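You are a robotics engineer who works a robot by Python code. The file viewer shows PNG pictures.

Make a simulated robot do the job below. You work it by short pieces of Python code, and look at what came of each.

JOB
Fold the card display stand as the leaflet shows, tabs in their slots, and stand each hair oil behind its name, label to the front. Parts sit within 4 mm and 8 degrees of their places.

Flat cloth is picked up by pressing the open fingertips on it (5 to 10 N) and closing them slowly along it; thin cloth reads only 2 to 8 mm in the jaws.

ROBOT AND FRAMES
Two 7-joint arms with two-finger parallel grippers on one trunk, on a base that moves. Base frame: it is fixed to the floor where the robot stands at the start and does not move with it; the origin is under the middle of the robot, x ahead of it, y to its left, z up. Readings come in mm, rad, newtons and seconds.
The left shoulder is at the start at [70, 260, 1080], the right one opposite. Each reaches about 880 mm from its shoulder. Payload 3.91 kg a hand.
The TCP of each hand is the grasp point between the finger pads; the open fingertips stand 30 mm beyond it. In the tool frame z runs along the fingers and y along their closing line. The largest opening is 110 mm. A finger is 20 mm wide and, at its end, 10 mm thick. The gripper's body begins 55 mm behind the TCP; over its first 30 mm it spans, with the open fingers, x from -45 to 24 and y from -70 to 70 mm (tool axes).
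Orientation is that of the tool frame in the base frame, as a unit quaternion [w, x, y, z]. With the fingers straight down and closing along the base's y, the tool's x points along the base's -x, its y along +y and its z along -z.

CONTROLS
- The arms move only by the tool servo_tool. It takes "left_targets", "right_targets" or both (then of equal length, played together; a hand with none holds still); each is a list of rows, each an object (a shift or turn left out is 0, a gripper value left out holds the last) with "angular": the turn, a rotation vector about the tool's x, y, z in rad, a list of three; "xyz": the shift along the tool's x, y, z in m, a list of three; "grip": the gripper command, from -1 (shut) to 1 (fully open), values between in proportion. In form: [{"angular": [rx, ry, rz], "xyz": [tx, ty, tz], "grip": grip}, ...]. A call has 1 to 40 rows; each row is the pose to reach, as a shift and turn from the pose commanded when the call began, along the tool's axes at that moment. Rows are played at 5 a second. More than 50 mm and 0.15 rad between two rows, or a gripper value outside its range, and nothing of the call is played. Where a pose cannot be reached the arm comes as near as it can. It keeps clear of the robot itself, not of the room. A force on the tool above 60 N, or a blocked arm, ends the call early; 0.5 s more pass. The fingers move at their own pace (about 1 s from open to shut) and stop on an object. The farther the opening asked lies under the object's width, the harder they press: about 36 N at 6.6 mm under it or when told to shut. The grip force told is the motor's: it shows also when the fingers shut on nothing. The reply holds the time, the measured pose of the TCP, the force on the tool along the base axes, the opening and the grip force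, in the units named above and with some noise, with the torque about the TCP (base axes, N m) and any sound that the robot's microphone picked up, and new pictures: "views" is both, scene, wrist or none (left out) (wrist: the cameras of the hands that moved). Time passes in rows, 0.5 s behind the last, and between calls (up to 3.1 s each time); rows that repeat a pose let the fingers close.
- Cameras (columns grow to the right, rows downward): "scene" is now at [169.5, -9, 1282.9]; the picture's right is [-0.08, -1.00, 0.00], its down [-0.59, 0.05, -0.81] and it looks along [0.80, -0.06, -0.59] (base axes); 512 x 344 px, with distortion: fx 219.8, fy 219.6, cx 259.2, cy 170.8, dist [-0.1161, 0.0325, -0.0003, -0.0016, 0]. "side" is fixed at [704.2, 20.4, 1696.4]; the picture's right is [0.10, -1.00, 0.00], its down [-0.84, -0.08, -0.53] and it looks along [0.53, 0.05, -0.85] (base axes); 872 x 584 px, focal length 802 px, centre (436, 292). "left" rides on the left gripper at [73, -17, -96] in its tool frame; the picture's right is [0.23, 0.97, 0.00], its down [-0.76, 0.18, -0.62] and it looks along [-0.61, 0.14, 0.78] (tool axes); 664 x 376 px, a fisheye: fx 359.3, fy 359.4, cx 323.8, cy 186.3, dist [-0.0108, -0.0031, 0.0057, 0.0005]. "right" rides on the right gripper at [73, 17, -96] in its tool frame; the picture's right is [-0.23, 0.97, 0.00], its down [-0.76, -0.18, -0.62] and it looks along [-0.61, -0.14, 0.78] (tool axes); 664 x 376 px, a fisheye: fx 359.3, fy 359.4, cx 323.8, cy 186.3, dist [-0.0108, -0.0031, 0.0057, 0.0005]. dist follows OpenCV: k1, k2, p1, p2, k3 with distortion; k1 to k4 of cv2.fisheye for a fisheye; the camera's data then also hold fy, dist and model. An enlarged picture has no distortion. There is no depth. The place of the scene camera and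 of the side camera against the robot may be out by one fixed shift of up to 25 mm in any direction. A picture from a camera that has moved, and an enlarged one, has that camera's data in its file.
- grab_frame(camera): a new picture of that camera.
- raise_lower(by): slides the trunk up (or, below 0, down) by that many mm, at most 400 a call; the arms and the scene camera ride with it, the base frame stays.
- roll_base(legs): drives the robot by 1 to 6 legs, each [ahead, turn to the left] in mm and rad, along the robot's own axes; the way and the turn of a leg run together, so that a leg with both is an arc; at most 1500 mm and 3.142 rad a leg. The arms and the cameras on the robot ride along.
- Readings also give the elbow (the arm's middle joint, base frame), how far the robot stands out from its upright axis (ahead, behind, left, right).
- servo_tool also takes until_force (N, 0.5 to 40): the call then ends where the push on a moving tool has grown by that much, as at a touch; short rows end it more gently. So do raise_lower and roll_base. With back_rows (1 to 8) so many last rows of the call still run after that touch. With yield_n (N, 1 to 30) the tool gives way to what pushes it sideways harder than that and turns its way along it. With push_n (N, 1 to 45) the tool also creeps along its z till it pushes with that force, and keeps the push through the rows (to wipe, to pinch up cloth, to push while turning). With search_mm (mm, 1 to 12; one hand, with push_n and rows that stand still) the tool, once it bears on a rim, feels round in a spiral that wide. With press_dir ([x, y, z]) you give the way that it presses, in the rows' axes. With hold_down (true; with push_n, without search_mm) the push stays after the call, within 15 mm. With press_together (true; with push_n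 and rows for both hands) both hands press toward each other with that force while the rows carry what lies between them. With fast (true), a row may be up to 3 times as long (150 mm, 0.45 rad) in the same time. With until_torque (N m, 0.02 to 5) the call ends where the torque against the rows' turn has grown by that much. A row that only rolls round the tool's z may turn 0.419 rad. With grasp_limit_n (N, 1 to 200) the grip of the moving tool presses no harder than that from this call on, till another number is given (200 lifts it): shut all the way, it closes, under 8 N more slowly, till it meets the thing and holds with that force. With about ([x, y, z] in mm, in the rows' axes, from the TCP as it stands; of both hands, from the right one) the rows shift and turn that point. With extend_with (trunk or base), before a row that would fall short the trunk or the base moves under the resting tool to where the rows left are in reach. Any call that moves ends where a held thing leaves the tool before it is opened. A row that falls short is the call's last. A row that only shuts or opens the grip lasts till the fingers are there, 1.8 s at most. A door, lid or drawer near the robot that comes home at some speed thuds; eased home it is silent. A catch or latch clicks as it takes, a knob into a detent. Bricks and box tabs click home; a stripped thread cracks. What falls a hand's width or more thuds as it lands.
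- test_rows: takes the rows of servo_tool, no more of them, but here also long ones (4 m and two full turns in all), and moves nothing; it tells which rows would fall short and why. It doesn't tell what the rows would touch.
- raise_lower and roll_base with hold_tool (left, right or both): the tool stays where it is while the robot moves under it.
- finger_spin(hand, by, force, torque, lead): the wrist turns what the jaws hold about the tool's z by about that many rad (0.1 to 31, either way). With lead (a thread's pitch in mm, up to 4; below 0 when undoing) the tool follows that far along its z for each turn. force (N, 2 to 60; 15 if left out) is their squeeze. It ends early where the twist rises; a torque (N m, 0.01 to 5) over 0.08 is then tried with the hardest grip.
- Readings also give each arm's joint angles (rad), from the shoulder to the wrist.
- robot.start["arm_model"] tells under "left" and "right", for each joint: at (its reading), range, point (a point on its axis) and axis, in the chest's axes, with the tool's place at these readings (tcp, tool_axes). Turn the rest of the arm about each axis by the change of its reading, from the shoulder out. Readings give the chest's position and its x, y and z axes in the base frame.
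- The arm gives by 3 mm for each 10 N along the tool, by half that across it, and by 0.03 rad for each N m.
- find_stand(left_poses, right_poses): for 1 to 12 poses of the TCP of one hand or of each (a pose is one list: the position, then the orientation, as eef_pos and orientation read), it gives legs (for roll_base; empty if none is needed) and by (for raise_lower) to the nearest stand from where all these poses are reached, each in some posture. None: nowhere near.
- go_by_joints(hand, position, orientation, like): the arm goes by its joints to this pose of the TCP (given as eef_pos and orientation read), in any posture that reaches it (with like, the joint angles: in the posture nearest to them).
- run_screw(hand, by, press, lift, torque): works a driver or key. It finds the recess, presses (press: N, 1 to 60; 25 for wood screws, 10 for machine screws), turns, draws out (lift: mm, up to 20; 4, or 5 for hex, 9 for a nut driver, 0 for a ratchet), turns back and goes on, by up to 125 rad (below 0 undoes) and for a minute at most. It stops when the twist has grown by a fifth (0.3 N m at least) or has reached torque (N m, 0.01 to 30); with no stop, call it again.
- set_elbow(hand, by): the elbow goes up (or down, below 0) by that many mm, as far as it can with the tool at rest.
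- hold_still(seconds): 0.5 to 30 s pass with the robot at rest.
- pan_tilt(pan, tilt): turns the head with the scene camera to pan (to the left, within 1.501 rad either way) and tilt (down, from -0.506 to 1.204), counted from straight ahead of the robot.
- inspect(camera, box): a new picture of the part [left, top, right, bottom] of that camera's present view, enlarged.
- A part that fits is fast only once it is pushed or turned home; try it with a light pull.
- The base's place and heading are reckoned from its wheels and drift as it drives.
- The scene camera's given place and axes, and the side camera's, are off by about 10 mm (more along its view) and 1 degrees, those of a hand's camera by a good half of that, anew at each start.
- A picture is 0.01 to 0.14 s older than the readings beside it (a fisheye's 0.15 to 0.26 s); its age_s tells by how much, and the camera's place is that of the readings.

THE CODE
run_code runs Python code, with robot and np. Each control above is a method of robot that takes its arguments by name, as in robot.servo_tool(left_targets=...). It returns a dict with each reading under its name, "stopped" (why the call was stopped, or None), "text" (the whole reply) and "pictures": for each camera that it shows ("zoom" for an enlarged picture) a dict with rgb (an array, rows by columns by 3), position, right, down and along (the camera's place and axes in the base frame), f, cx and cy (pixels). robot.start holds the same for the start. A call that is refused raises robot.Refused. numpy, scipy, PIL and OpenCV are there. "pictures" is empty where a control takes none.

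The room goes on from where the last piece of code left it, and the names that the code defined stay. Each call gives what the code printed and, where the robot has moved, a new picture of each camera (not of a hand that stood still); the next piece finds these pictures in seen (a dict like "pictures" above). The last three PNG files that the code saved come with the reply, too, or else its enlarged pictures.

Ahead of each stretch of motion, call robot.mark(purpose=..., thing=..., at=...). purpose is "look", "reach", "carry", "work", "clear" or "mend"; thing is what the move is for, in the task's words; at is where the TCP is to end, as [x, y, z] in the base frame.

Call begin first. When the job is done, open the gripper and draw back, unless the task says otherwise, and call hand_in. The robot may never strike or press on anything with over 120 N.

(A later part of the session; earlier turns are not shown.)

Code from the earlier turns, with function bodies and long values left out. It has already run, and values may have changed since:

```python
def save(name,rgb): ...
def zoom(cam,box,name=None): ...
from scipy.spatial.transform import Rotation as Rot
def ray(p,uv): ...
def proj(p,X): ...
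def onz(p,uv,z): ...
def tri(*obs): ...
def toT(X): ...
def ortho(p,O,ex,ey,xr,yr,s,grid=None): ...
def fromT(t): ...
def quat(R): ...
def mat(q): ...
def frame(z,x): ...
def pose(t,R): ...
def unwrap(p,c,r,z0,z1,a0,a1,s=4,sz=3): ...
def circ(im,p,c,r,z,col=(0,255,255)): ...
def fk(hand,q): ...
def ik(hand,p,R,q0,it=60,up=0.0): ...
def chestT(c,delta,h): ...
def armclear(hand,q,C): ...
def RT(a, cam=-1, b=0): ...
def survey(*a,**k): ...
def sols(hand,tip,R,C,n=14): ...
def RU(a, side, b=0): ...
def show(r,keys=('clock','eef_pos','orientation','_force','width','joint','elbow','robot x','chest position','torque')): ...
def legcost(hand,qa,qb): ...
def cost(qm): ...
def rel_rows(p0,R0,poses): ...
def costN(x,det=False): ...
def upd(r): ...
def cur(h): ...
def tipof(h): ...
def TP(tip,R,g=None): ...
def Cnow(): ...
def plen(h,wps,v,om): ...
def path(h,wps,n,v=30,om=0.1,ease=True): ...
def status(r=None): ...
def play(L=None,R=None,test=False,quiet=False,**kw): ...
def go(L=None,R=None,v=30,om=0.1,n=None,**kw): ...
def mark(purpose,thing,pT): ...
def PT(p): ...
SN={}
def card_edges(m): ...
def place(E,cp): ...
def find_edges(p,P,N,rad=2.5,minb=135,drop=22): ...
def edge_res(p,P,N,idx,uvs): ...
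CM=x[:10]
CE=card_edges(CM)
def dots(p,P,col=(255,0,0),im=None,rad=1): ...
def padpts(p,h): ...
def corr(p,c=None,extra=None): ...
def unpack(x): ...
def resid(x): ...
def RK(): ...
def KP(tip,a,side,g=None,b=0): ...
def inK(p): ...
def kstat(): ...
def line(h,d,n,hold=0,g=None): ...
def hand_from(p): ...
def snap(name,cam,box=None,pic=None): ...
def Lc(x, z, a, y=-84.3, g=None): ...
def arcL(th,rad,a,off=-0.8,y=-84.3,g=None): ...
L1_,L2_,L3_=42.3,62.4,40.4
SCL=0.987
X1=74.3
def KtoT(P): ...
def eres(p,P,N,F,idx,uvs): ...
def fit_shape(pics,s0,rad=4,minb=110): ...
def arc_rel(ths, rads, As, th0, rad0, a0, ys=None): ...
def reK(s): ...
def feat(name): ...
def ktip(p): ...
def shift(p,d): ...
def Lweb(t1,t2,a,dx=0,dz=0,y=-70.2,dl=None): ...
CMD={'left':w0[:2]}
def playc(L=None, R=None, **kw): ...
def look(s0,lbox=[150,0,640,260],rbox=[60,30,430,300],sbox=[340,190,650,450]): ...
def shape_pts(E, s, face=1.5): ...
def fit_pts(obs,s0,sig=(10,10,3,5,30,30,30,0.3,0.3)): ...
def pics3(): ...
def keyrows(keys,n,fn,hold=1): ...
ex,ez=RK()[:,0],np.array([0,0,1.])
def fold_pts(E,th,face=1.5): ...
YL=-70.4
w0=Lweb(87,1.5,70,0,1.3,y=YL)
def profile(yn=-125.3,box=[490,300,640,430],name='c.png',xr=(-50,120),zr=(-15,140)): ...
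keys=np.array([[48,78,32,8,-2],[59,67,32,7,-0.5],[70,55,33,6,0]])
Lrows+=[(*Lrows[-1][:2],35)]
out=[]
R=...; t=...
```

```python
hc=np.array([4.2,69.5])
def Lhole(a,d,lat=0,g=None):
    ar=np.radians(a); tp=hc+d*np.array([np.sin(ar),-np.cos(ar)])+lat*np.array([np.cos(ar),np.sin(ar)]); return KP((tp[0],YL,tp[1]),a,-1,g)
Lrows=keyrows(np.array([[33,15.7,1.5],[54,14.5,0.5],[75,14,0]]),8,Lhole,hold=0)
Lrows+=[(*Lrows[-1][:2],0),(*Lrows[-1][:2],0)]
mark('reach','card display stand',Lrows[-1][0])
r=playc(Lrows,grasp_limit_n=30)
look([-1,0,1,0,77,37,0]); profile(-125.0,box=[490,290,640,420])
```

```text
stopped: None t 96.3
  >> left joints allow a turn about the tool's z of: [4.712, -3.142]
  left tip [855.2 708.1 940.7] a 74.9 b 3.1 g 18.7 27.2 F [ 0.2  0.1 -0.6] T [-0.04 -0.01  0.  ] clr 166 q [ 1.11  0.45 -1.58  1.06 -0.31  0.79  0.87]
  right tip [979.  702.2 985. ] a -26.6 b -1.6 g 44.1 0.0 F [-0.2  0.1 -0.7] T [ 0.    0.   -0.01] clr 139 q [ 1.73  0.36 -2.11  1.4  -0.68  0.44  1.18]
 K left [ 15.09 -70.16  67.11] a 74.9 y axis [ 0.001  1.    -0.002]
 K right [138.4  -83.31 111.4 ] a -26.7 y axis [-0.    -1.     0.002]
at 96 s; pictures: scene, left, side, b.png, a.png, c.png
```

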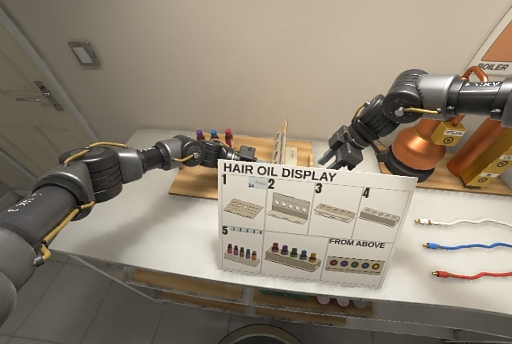

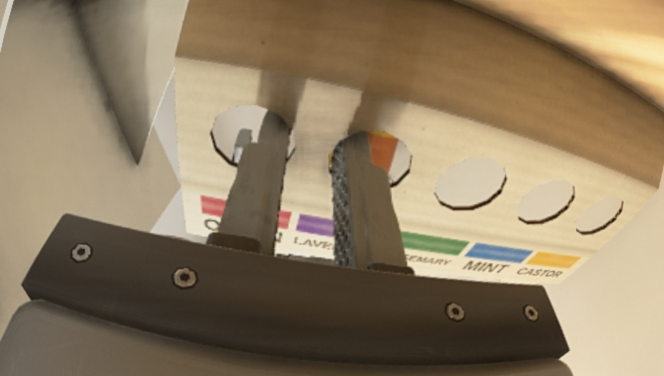

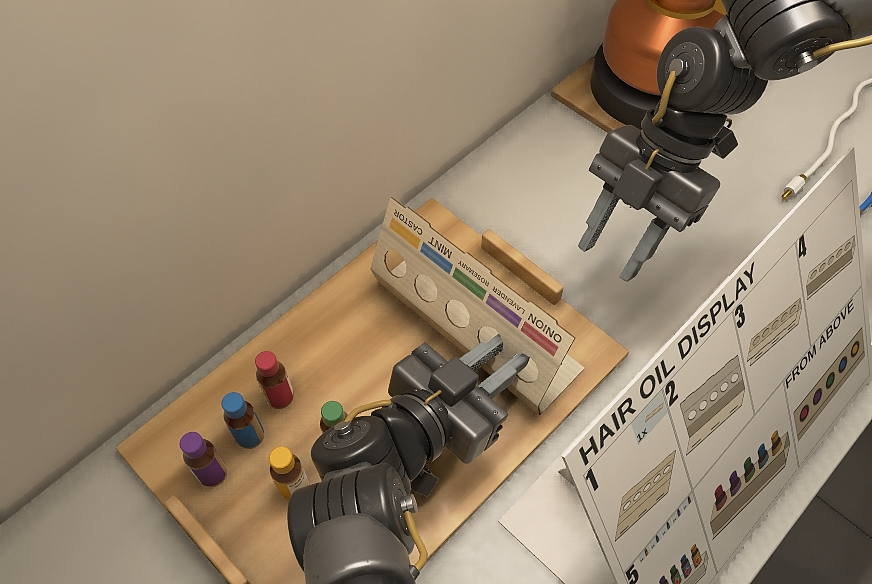

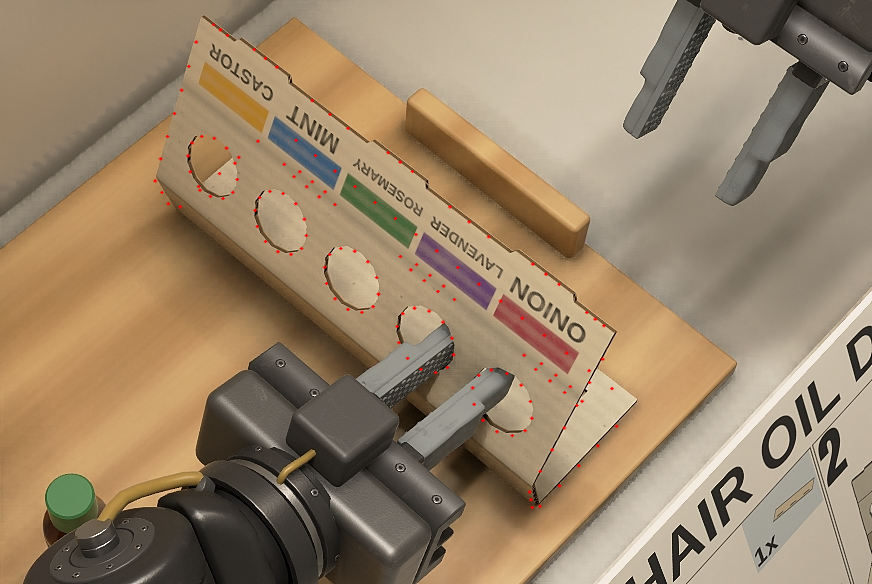

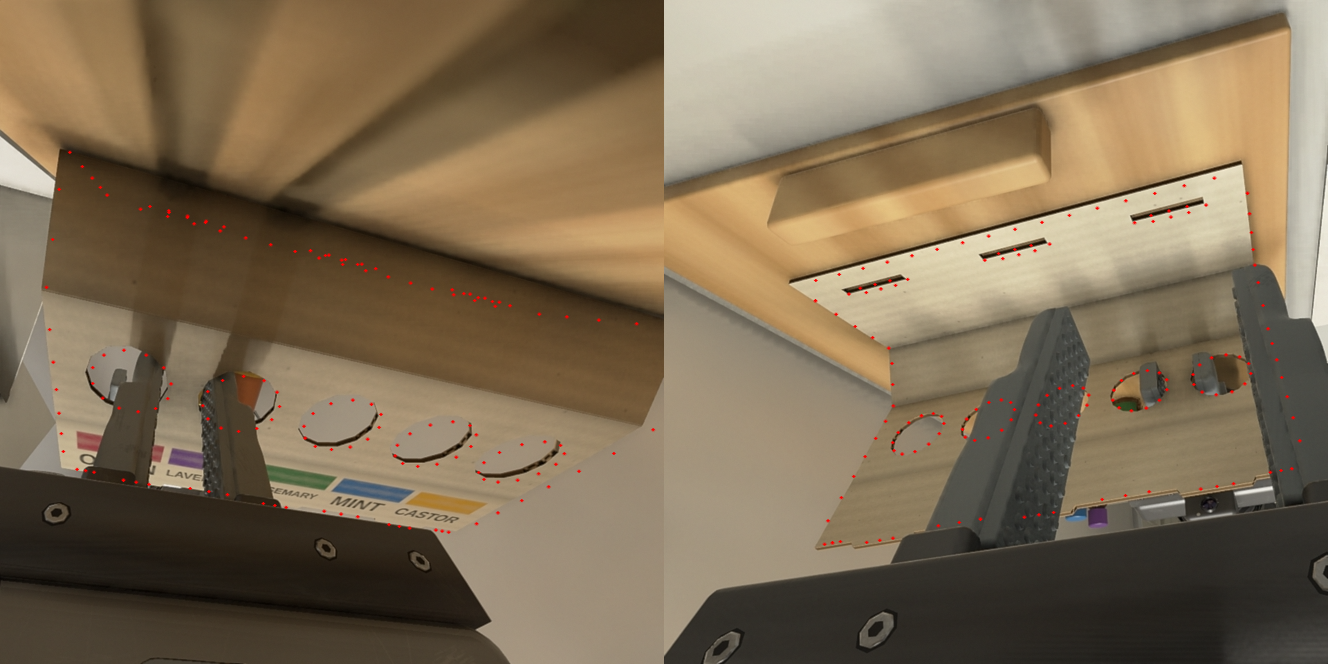

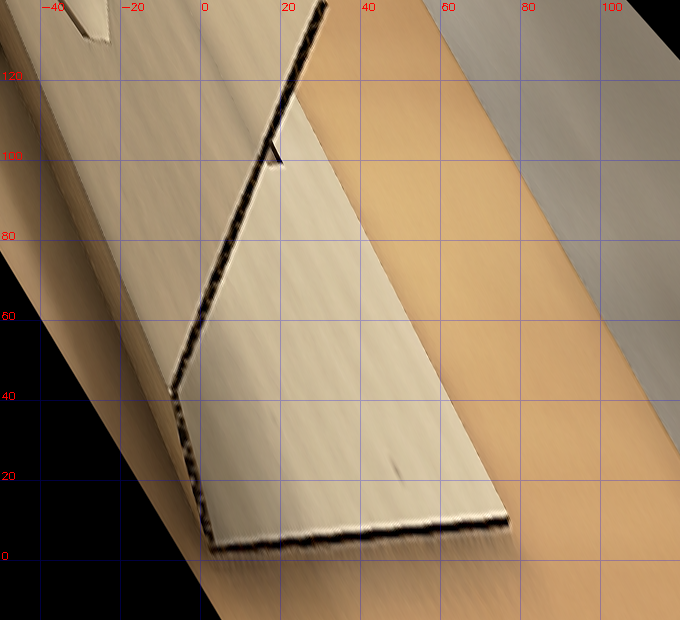

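```python
reK([0.5,0.4,1.05])
def Ttop(t1,t2,dx=0,dz=0,dy=0):
    t=np.radians(t1); o=KtoT(np.array([-L1_*np.cos(t)+dx,dy,L1_*np.sin(t)+dz])); return o,RK()@Rot.from_euler('y',t1+t2-180,degrees=True).as_matrix()
o_,R_=Ttop(77,34.5); G=(R_.T@(CMD['left'][0]-o_),R_.T@CMD['left'][1]); print(G[0]+30*G[1][:,2],G[1])
def Ltop(*a,**k):
    o_,R_=Ttop(*a,**k); return (o_+R_@G[0],R_@G[1],None)
keys=np.array([[77,34.5,0,0],[74,55,0,-2],[78,78,0,-3],[86,95,0,-3]])
Lrows=keyrows(keys,13,Ltop,hold=1)
Rk=np.array([[138,-84,111,44],[138,-70,111,30],[128,-45,100,15],[100,-25,72,4]])
Rrows=keyrows(Rk,13,lambda x,y,z,g:KP((x,y,z),-27,1,g),hold=1)
print(robot.test_rows(left_targets=rel_rows(*CMD['left'],Lrows+[Ltop(86,86)]*2+[Ltop(90,90)]),right_targets=rel_rows(*CMD['right'],Rrows+[KP((85,-25,40),-27,1),KP((64,-25,17),-27,1),KP((72.5,-25,10),-27,1)]))['text'])
print(survey('right',KtoT(np.array([66,-25,12])),RK()@RU(-27,1),Cnow()))
mark('work','card display stand',Lrows[-1][0])
r=playc(Lrows,Rrows)
look([0,0,0,0,86,95,0],rbox=[80,20,520,300])
```

```text
[ 32.268 -71.104 -14.63 ] [[-0.994  0.007  0.113]
 [ 0.005  1.    -0.018]
 [-0.113 -0.017 -0.993]]
every row is in reach
n 13 best 89 worst 64 cam 198 q [ 1.52 -0.02 -2.45  0.8  -0.3   0.72  1.33] el [1126.  545. 1259.]
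stopped: None t 100.4
  >> left joints allow a turn about the tool's z of: [4.538, -2.443]
  >> right joints allow a turn about the tool's z of: [2.793, -4.363]
  left tip [869.2 709.6 902.6] a 5.1 b -0.5 g 19.1 26.4 F [-0.2 -1.6  9. ] T [-0.04  0.14 -0.07] clr 107 q [ 1.54 -0.13 -2.1   0.83 -1.07  0.38  1.1 ]
  right tip [938.9 761.6 946.2] a -26.8 b -2.1 g 4.1 0.0 F [-0.6 -0.1  0. ] T [ 0.01 -0.01 -0.05] clr 136 q [ 1.6   0.11 -2.17  0.91 -0.66  0.66  1.07]
 K left [ 27.41 -70.39  29.02] a 5.0 y axis [ 0.003  1.    -0.016]
 K right [100.86 -23.92  72.63] a -26.9 y axis [ 0.    -1.     0.003]
at 100 s; pictures: scene, right, left, side, b.png, a.png
```

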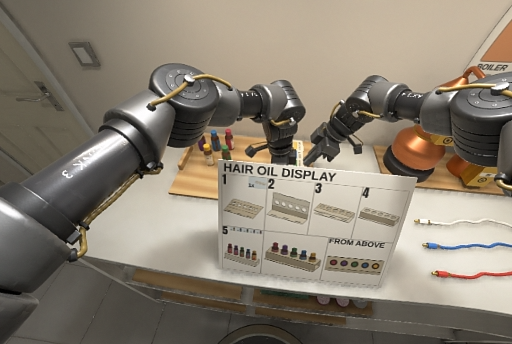

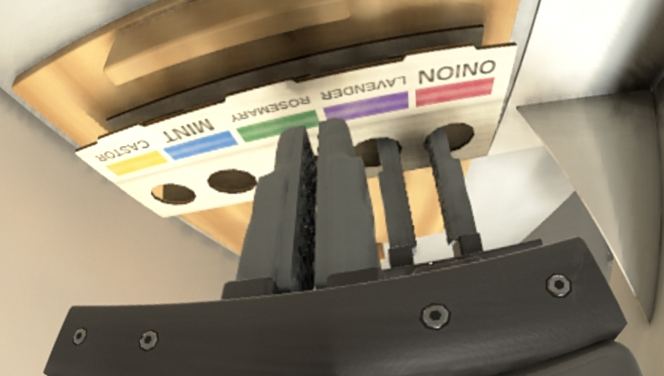

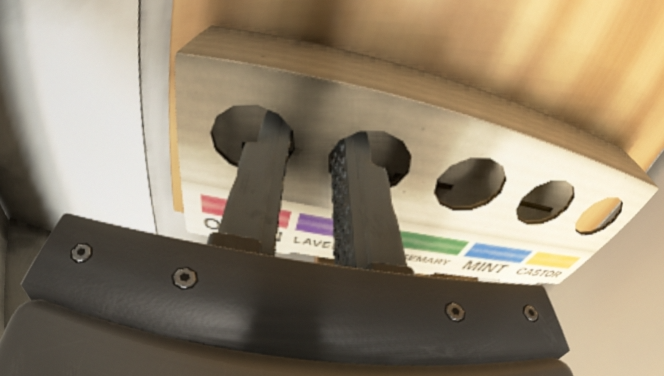

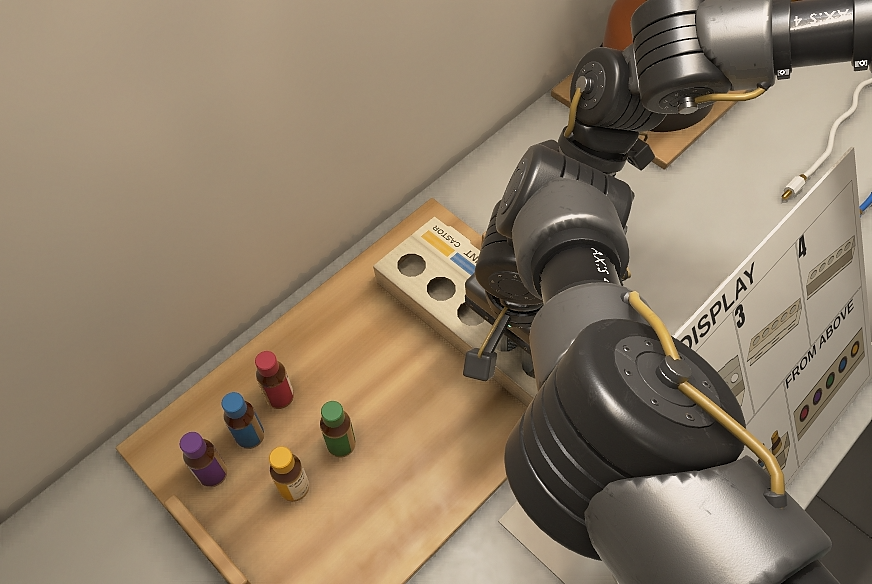

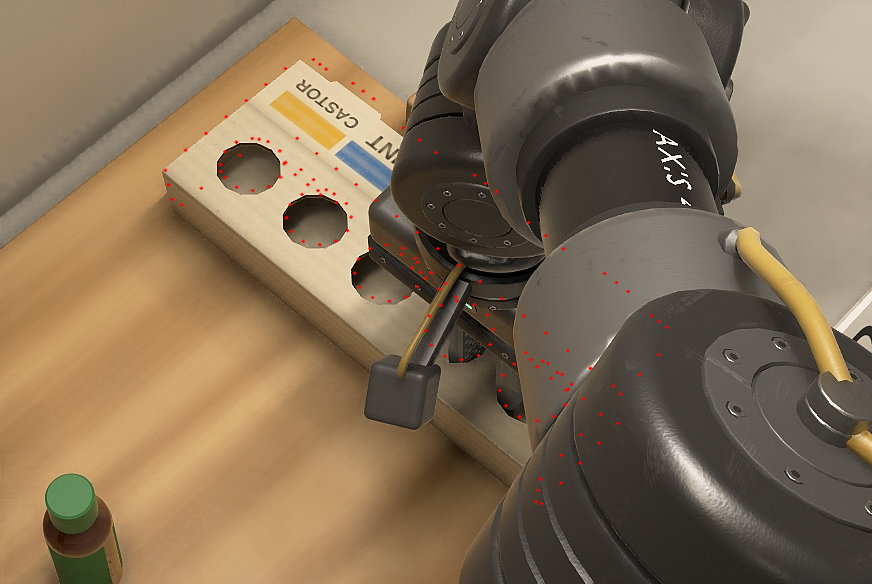

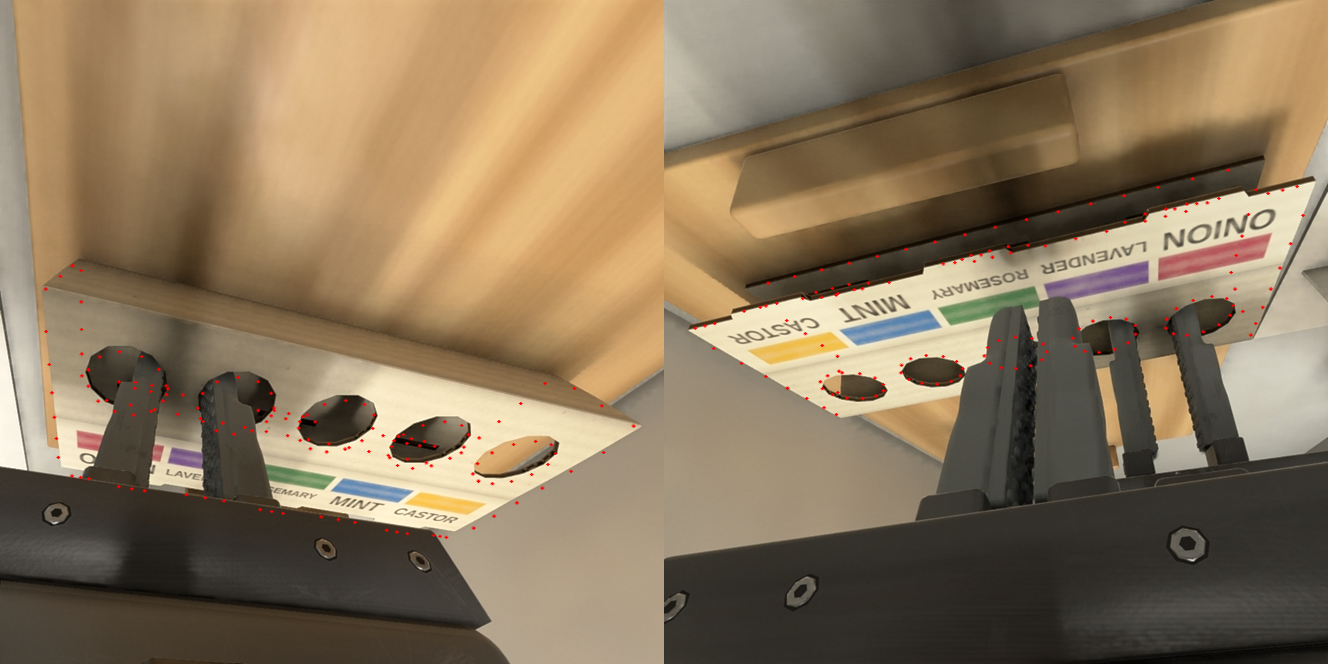

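```python
def Rfront(phi,rr,c3=(57.5,50.9),y=-25,a=-27):
    f=np.radians(phi); d=np.array([-np.cos(f),np.sin(f)]); m=np.array([-np.sin(f),-np.cos(f)]); e=np.array([np.cos(np.radians(a)),np.sin(np.radians(a))])
    tp=np.array(c3)+rr*d+(1.5+9.7*abs(e@m))*m; return KP((tp[0],y,tp[1]),a,1)
Rrows=[KP((97,-25,71.5),-27,1),KP((92,-25,70),-27,1),KP((87,-25,67),-27,1)]+keyrows(np.array([[166,27],[205,26],[245,29],[277,33]]),15,Rfront,hold=1)
Lrows=keyrows(np.array([[86,95,0,-3],[86,86,0,-3]]),3,Ltop,hold=len(Rrows)-3)
mark('work','card display stand',Rrows[-1][0])
r=playc(Lrows,Rrows)
def look(s0,lbox=[150,0,640,260],rbox=[80,20,520,300],sbox=[340,190,650,450]):
    snap('Sx','side',sbox); snap('Rz','right',rbox); snap('Lz','left',lbox)
    P,_,_,seg=shape_pts(CE,s0,-1.5); P[seg==0]=shape_pts(CE,s0,1.5)[0][seg==0]
    save('b.png',dots(corr(SN['Sx']),P))
    save('a.png',np.hstack([dots(corr(SN['Lz']),P),dots(corr(SN['Rz']),P)]))
look([-1.5,0,0,0,86,86,105]); save('c.png',snap('x','right',[230,60,530,240])['rgb'])
```

```text
stopped: None t 104.3
  >> left joints allow a turn about the tool's z of: [4.538, -2.269]
  >> right joints allow a turn about the tool's z of: [2.443, -4.363]
  left tip [871.2 709.9 907.3] a 14.0 b 0.3 g 19.0 26.2 F [-3.1 -1.   4.6] T [0.06 0.21 0.04] clr 107 q [ 1.54  0.02 -2.02  1.01 -0.95  0.33  1.14]
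  right tip [903.  760.  891.1] a -26.5 b -2.2 g 4.1 0.0 F [ 3.2  0.5 -0.3] T [ 0.03 -0.08 -0.01] clr 88 q [ 1.48 -0.02 -2.21  0.71 -0.62  0.68  1.05]
 K left [ 29.42 -70.25  33.7 ] a 14.0 y axis [ 0.003  1.    -0.012]
 K right [ 64.99 -22.76  17.46] a -26.5 y axis [-0.    -1.     0.005]
at 104 s; pictures: scene, right, left, side, b.png, a.png, c.png
```

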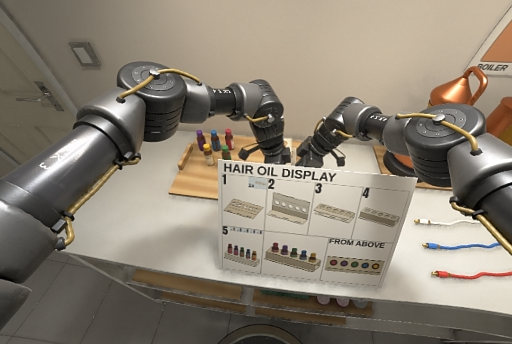

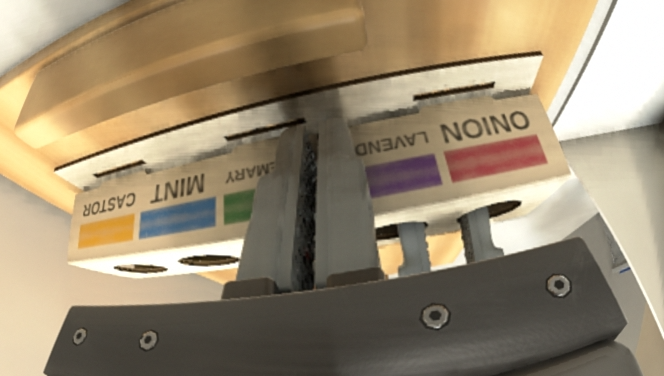

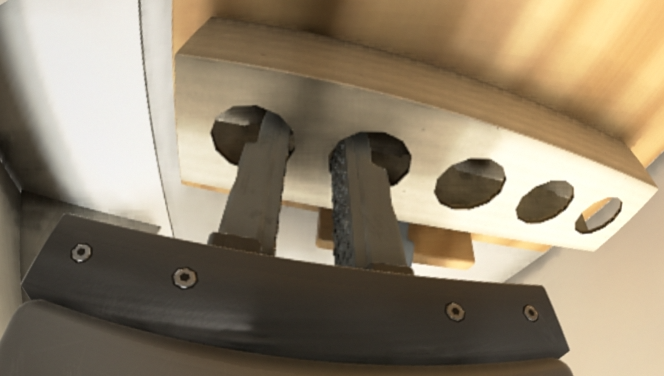

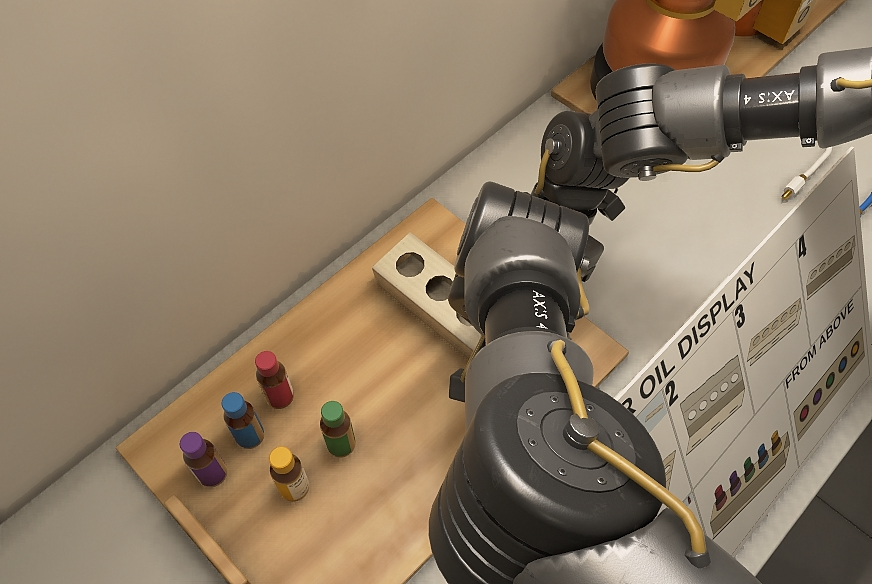

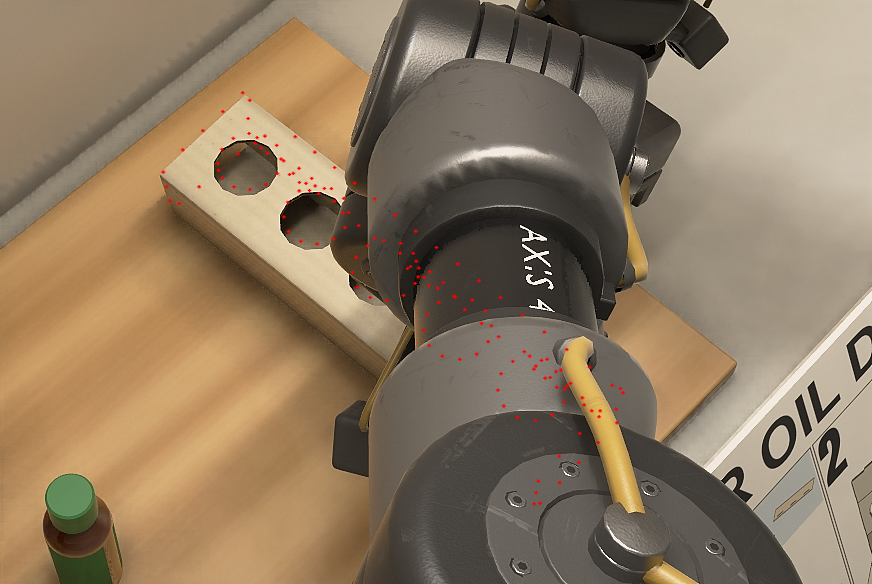

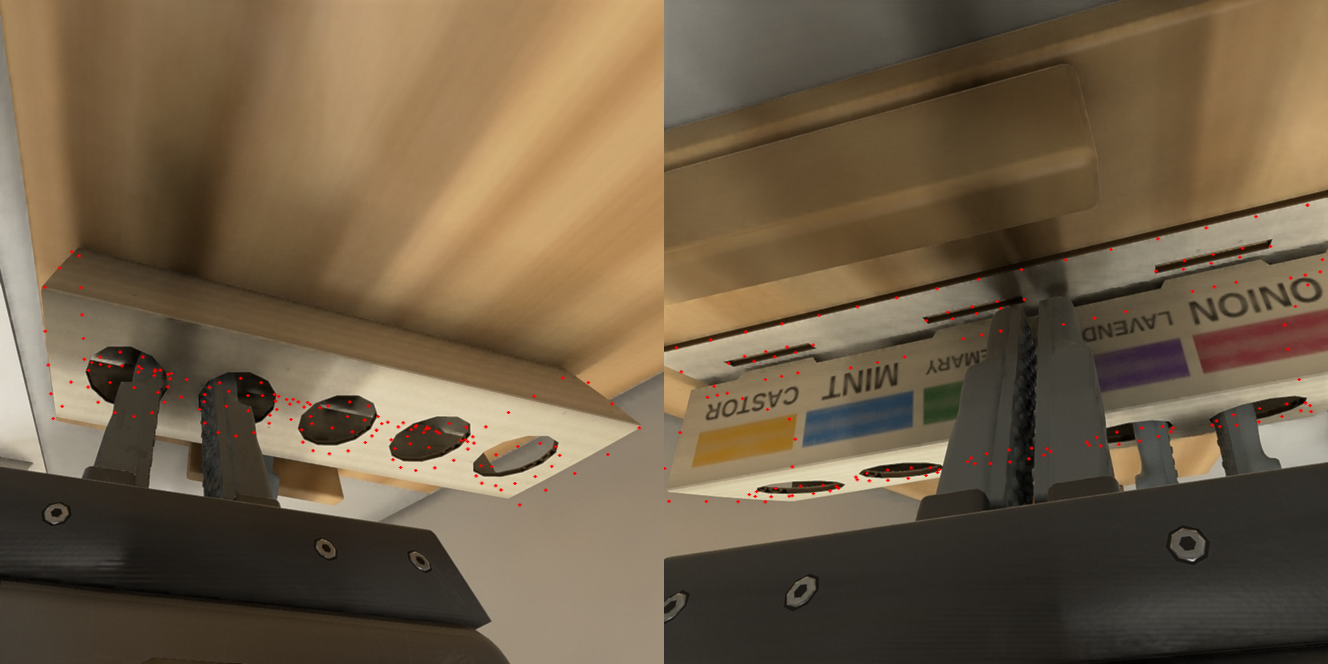

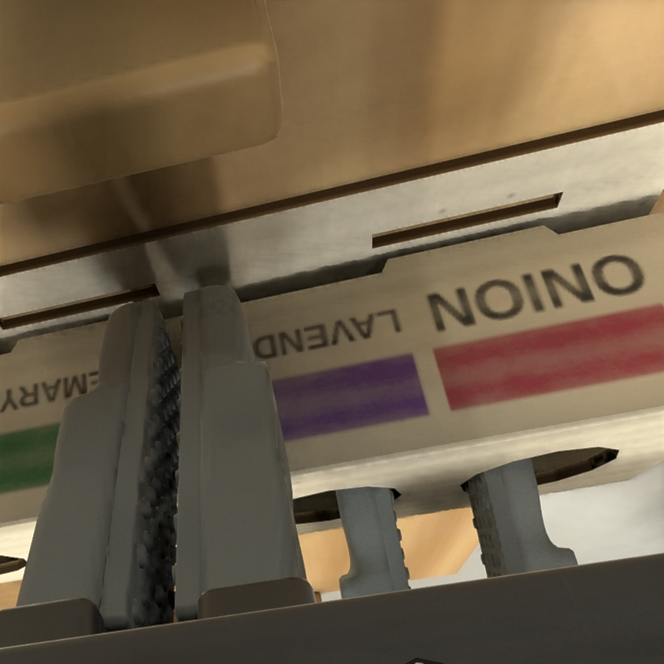

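```python
_feat=feat
def feat(name):
    if isinstance(name,tuple): return [name[0],name[1],0,0]
    return _feat(name)
ps,pl,pr=pics3(); px=corr(SN['x']); sp=CM[8]
# put the second zoom on the same camera as the first
def remap(p_from,p_to,uv):
    o,d=ray(p_from,uv); return proj(p_to,o+100*d)[0]
ob=[(pr,(CM[7],-sp+CM[9]),1.5,remap(px,pr,(373,236))),(pr,(CM[7],-sp-CM[9]),1.5,remap(px,pr,(563,193))),(pr,(CM[6],-sp+CM[9]),1.5,remap(px,pr,(372,247))),(pr,(CM[6],-sp-CM[9]),1.5,remap(px,pr,(559,206))),
(pr,(CM[5],-sp+16.5),-1.5,remap(px,pr,(387,261))),(pr,(CM[5],-sp-16.5),-1.5,remap(px,pr,(545,225))),(pr,(CM[0],-sp+18.2),-1.5,remap(px,pr,(381,273))),(pr,(CM[0],-sp-18.2),-1.5,remap(px,pr,(557,233))),
(pr,(CM[7],sp+CM[9]),1.5,(61,362)),(pr,'ef',-1.5,(27,389)),(pr,'c3f',-1,(4,492)),(pr,'h5',-1.5,(137,487)),(pr,'h4',-1.5,(238,470)),
(pl,'c1n',-.5,(78,247)),(pl,'c1f',-.5,(562,366)),(pl,'c2n',-.8,(44,286)),(pl,'c2f',-.8,(640,426)),(pl,'c3n',-.8,(53,412)),(pl,'c3f',-.8,(510,498)),(pl,'h3',-1.5,(338,420)),(pl,'h4',-1.5,(430,439)),(pl,'h5',-1.5,(516,457)),
(ps,'h5',-1.5,(246,167)),(ps,'c2f',-.8,(161,176)),(ps,'c3f',-.8,(242,97))]
s=fit_pts(ob,[-1.5,0,0,0,86,86,100],sig=(10,10,3,3,30,30,30,1,2))
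def rel(s):
    for n,f in (('tab',(CM[5],0)),('slot',((CM[6]+CM[7])/2,0)),('c3',(X1-(L1_+L2_)/SCL,0))): print(n,np.round(inK(shape_pts(np.array([feat(f)]),s,0)[0][0]),1))
rel(s)
```

```text
shape [-0.7 -0.8  0.4 -1.4 82.5 92.9 95.   0.1 -1.8] res [-0.2 -0.7  0.3 -0.5  0.1  0.6 -1.   0.6 -0.2 -0.6 -0.1  0.3  0.5 -0.   0.6  1.2 -2.5  0.  -0.6  0.9  0.1 -0.7  1.4 -0.5  0.5 -0.4  1.2 -0.7  1.7  1.7 -1.9
  0.1  0.6 -1.1  3.2  2.2 -0.1 -0.2 -0.9  0.2 -0.5  0.  -1.1 -0.6 -0.5  1.9 -0.4 -1.   2.4 -0.5]
right offset [-0.  -0.6 -0.7 -0.3 -0.4 -0.3] tip in K [ 65.1 -24.1  17. ]
left offset [-0.9 -0.1  0.6  0.1  0.3  1. ] tip in K [ 28.6 -71.2  32.4]
  c1n [   0.2 -126.    -2. ]  c2n [  -6.4 -126.1   39.8]  h1 [ 24.2 -94.8  43.1]  h2 [ 23.9 -47.7  43.1]  c3n [  55.7 -125.6   46.3]  en [  56.3 -125.6    6.2]
tab [55.5 -0.4  3.3]
slot [61.6 -0.3 -0.3]
c3 [54.8 -0.4 46.5]
at 104 s; pictures: none, as the robot has not moved
```

```python
Lrows=keyrows(np.array([[86,86,0,-3],[90,82,4.3,-3.3]]),4,Ltop,hold=2)+[Ltop(90,t,4.3,-3.3) for t in (82.5,83.5,84.5,85.5,85.5)]
p,R=CMD['right']
Rrows=[(p+RK()@np.array([dx,0,dz]),R,None) for dx,dz in [(0,0),(0,0),(0,0),(0,0),(1.5,0),(3.5,0),(5,-0.3),(6,-1),(6.5,-2),(6.7,-3),(6.7,-3)]]
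mark('work','card display stand',Lrows[-1][0])
r=playc(Lrows,Rrows)
look([-1,-0.5,0.3,0,90,88,92]); save('c.png',snap('x','right',[330,60,530,190])['rgb'])
```

```text
stopped: None t 106.8
  >> left joints allow a turn about the tool's z of: [4.538, -2.443]
  >> right joints allow a turn about the tool's z of: [2.443, -4.363]
  left tip [879.1 709.8 905.3] a 11.1 b -0.0 g 19.0 26.5 F [-0.9 -0.8  7.5] T [ 0.14 -0.19  0.2 ] clr 108 q [ 1.54 -0.05 -2.05  0.93 -0.99  0.35  1.13]
  right tip [909.1 758.1 887.6] a -26.6 b -2.2 g 4.1 0.0 F [1.5 0.9 0.3] T [ 0.02 -0.05 -0.02] clr 86 q [ 1.47 -0.01 -2.21  0.71 -0.62  0.68  1.04]
 K left [ 37.3  -70.97  31.66] a 11.0 y axis [ 0.003  1.    -0.015]
 K right [ 70.92 -25.15  14.  ] a -26.7 y axis [ 0.001 -1.     0.004]
at 107 s; pictures: scene, right, left, side, b.png, a.png, c.png
```

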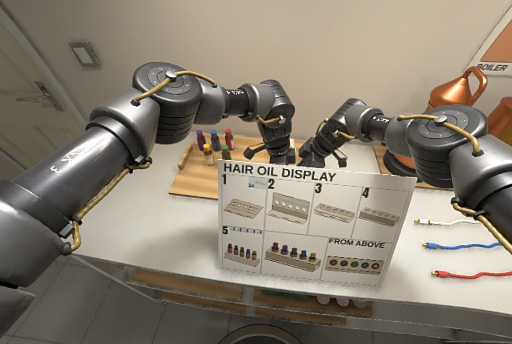

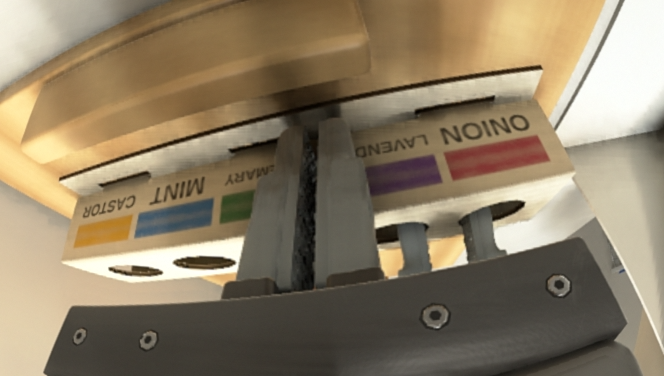

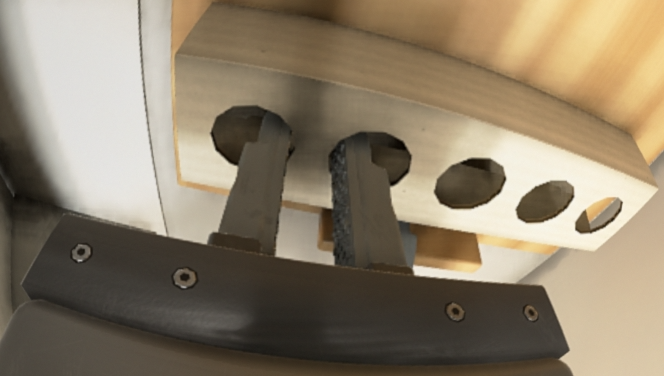

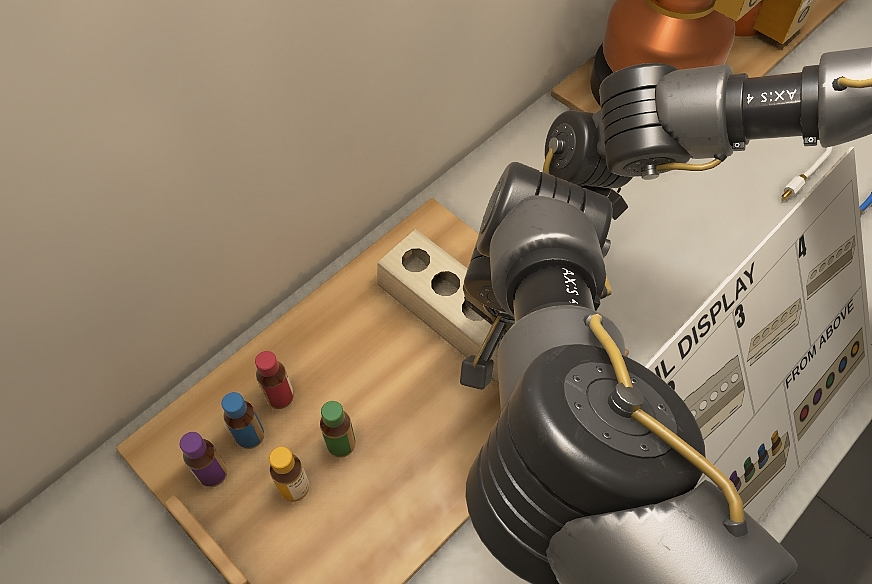

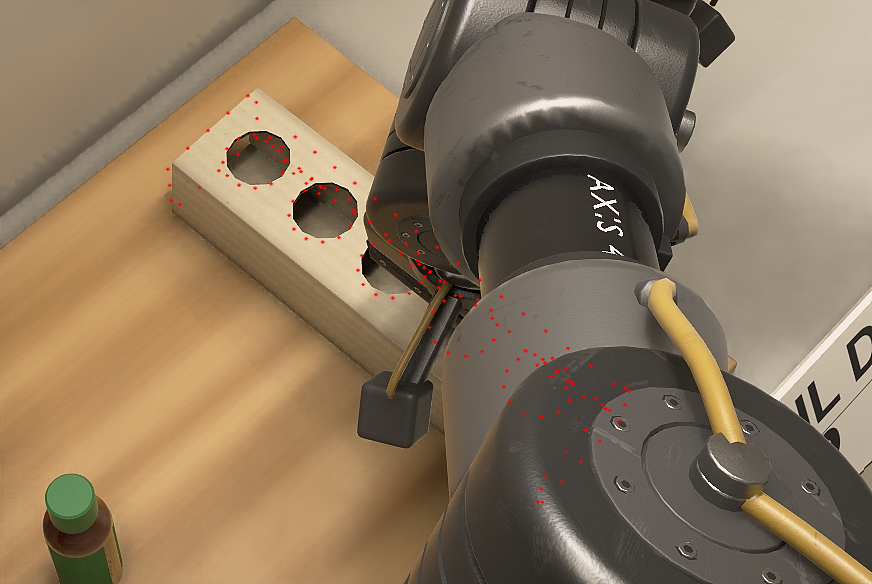

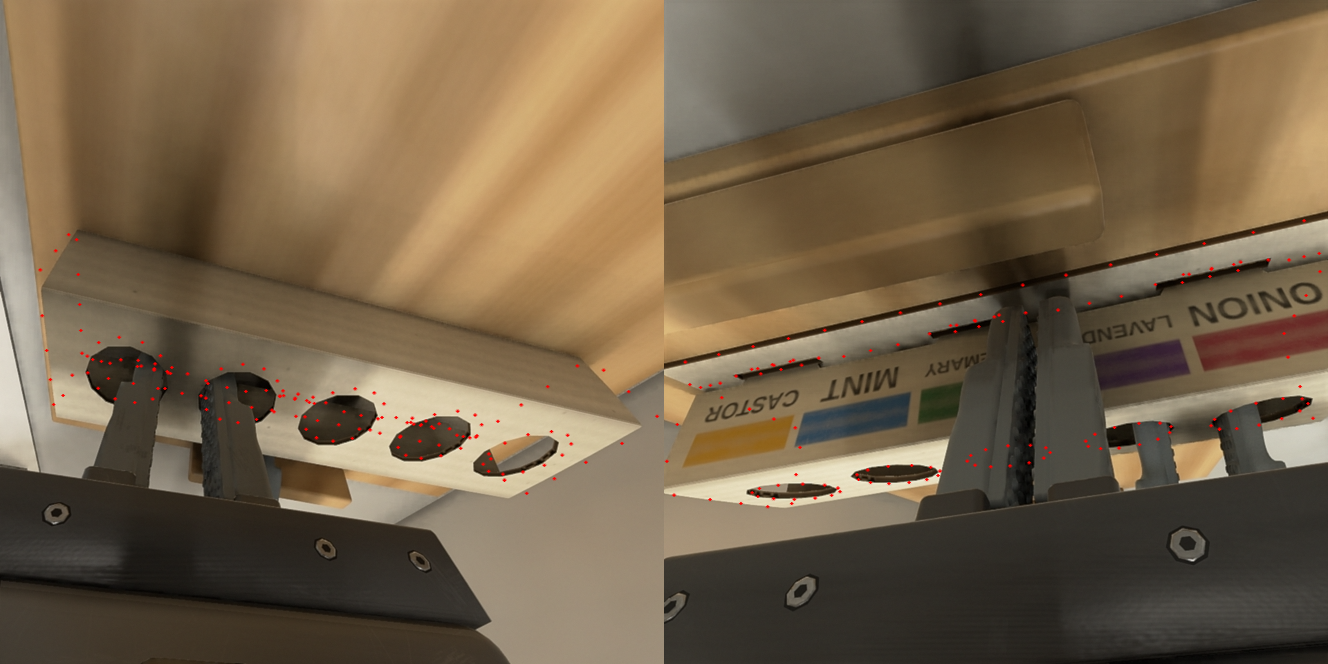

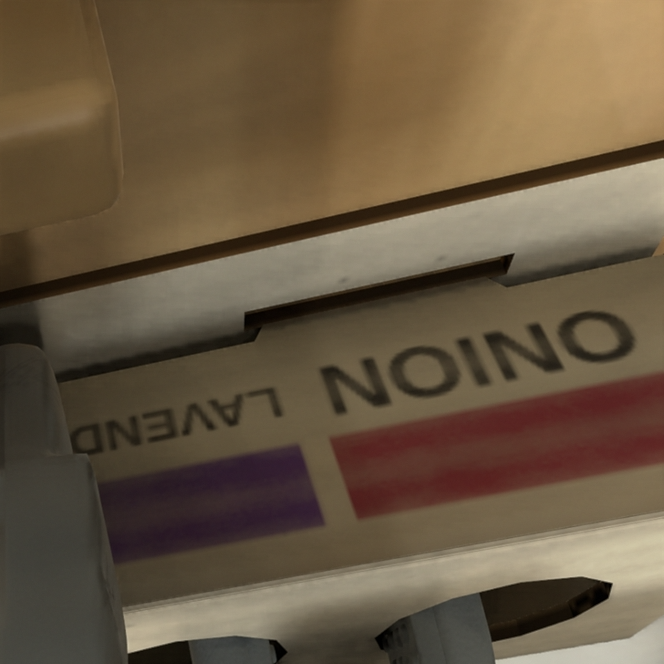

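```python
Lrows=[Ltop(90,t,dx,dz) for t,dx,dz in [(85.5,4.0,-3.3),(85.5,3.7,-3.3),(86,3.4,-3.3),(87,3.0,-3.3),(88,2.8,-3.6),(89,2.8,-4),(90,2.8,-4.5),(90,2.8,-4.5)]]
p,R=CMD['right']
Rrows=[(p+RK()@np.array([dx,0,0]),R,None) for dx in (0.7,1.4,2.0,2.5,2.8,3,3,3)]
mark('work','tabs in their slots',Lrows[-1][0])
r=playc(Lrows,Rrows)
look([-1,-0.5,0.3,0,90,90,90]); save('c.png',snap('x','right',[330,60,530,190])['rgb'])
```

```text
stopped: None t 108.4
  >> left joints allow a turn about the tool's z of: [4.538, -2.618]
  >> right joints allow a turn about the tool's z of: [2.443, -4.363]
  left tip [877.  709.8 904.7] a 7.0 b -0.3 g 19.1 26.3 F [ 0.1 -1.1 13.5] T [ 0.05 -0.22 -0.03] clr 108 q [ 1.55 -0.12 -2.09  0.85 -1.04  0.38  1.12]
  right tip [911.7 759.2 887.4] a -26.6 b -2.2 g 4.1 0.1 F [ 0.6 -0.   0.4] T [-0.04 -0.    0.01] clr 86 q [ 1.47 -0.   -2.21  0.71 -0.62  0.68  1.04]
 K left [ 35.15 -70.76  31.12] a 6.9 y axis [ 0.002  1.    -0.015]
 K right [ 73.56 -24.18  13.8 ] a -26.7 y axis [-0.001 -1.     0.004]
at 108 s; pictures: scene, left, side, b.png, a.png, c.png
```

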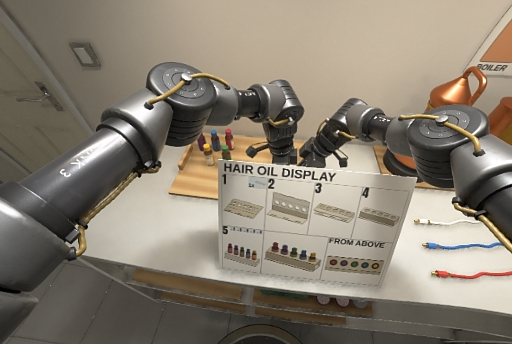

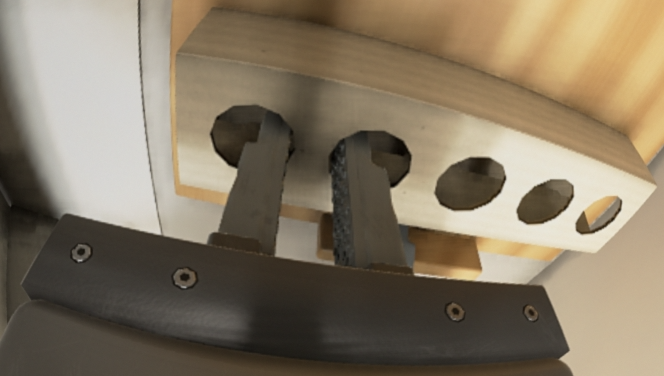

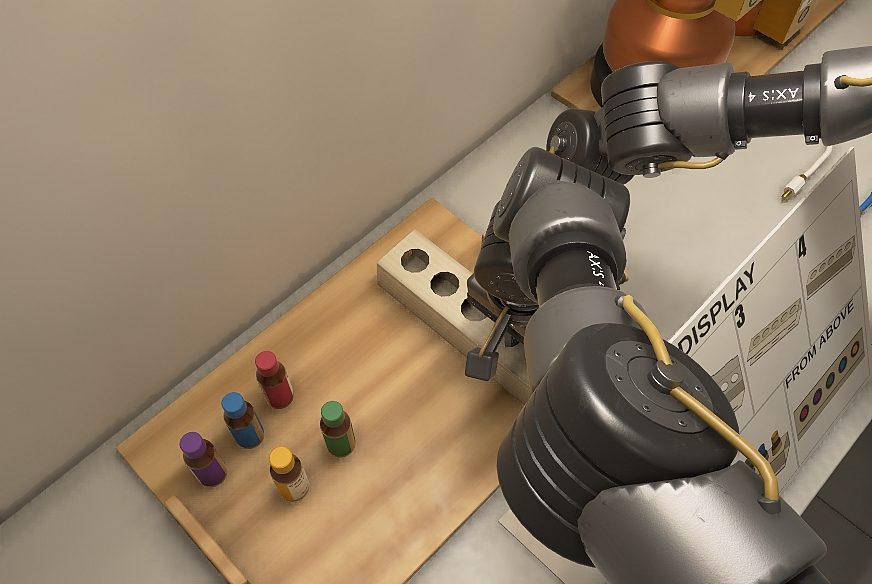

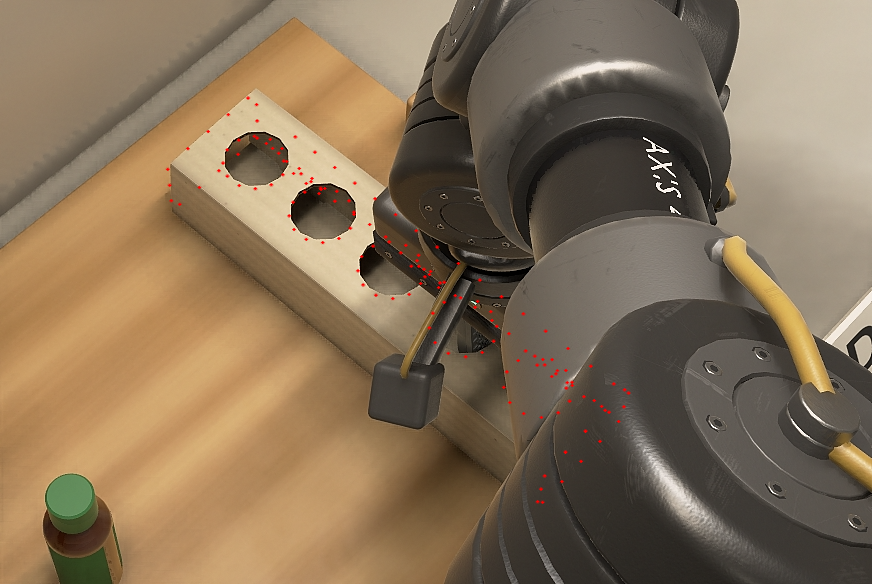

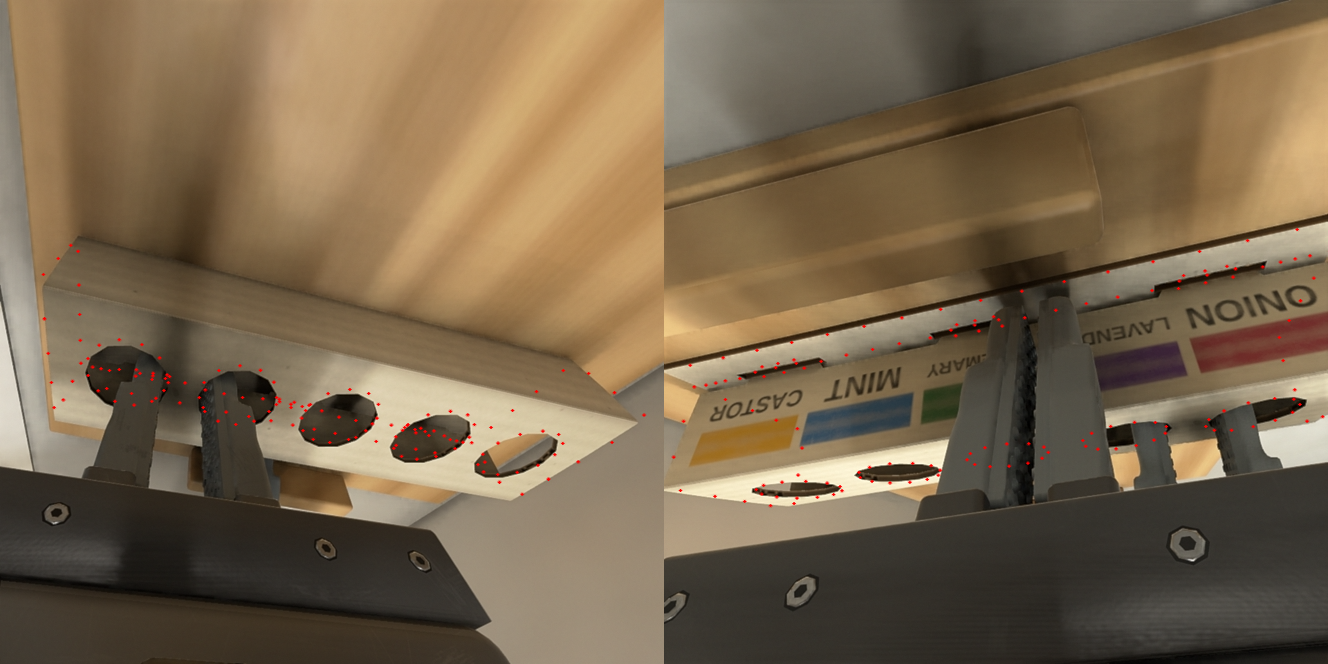

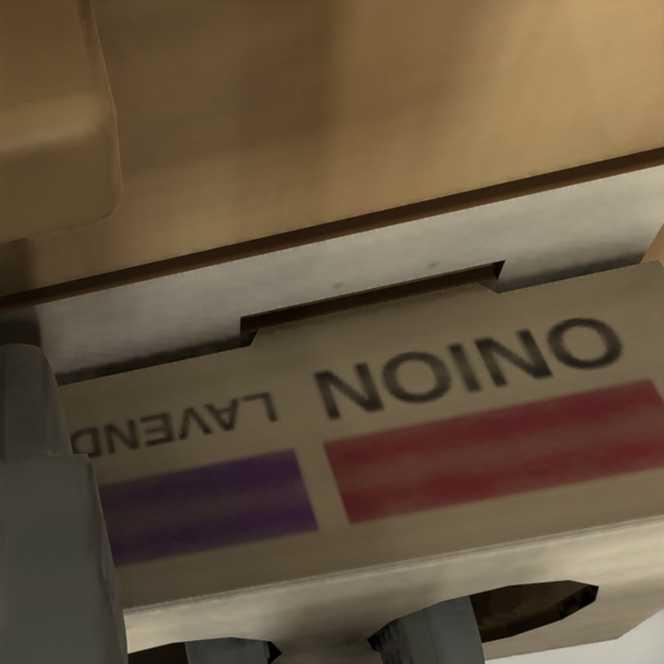

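```python
Lrows=[Ltop(90,t,dx,dz) for t,dx,dz in [(88,2.8,-3.6),(86.5,2.8,-3),(85.5,2.8,-2.6),(84.7,2.8,-2.4),(84,2.8,-2.3),(84,2.8,-2.3)]]
p,R=CMD['right']
Rrows=[(p+RK()@np.array([-0.4,0,0]),R,None)]*len(Lrows)
mark('work','tabs in their slots',Lrows[-1][0])
r=playc(Lrows,Rrows)
save('c.png',np.hstack([snap('x','right',[330,60,530,190])['rgb'],snap('y','right',[60,110,260,240])['rgb']]))
```

```text
stopped: None t 109.7
  >> left joints allow a turn about the tool's z of: [4.538, -2.443]
  >> right joints allow a turn about the tool's z of: [2.443, -4.363]
  left tip [875.3 710.8 907.2] a 11.9 b 0.1 g 19.0 26.1 F [-0.2  0.1  8.1] T [-0.01  0.23  0.04] clr 109 q [ 1.54 -0.03 -2.03  0.96 -0.99  0.34  1.13]
  right tip [912.6 760.3 887.6] a -26.5 b -2.1 g 4.1 0.1 F [ 1.6 -0.1  1.1] T [-0.04 -0.02  0.01] clr 86 q [ 1.47 -0.   -2.21  0.71 -0.62  0.68  1.04]
 K left [ 33.57 -69.68  33.64] a 11.9 y axis [ 0.004  1.    -0.014]
 K right [ 74.54 -23.24  13.97] a -26.6 y axis [-0.001 -1.     0.004]
at 110 s; pictures: scene, left, side, c.png
```

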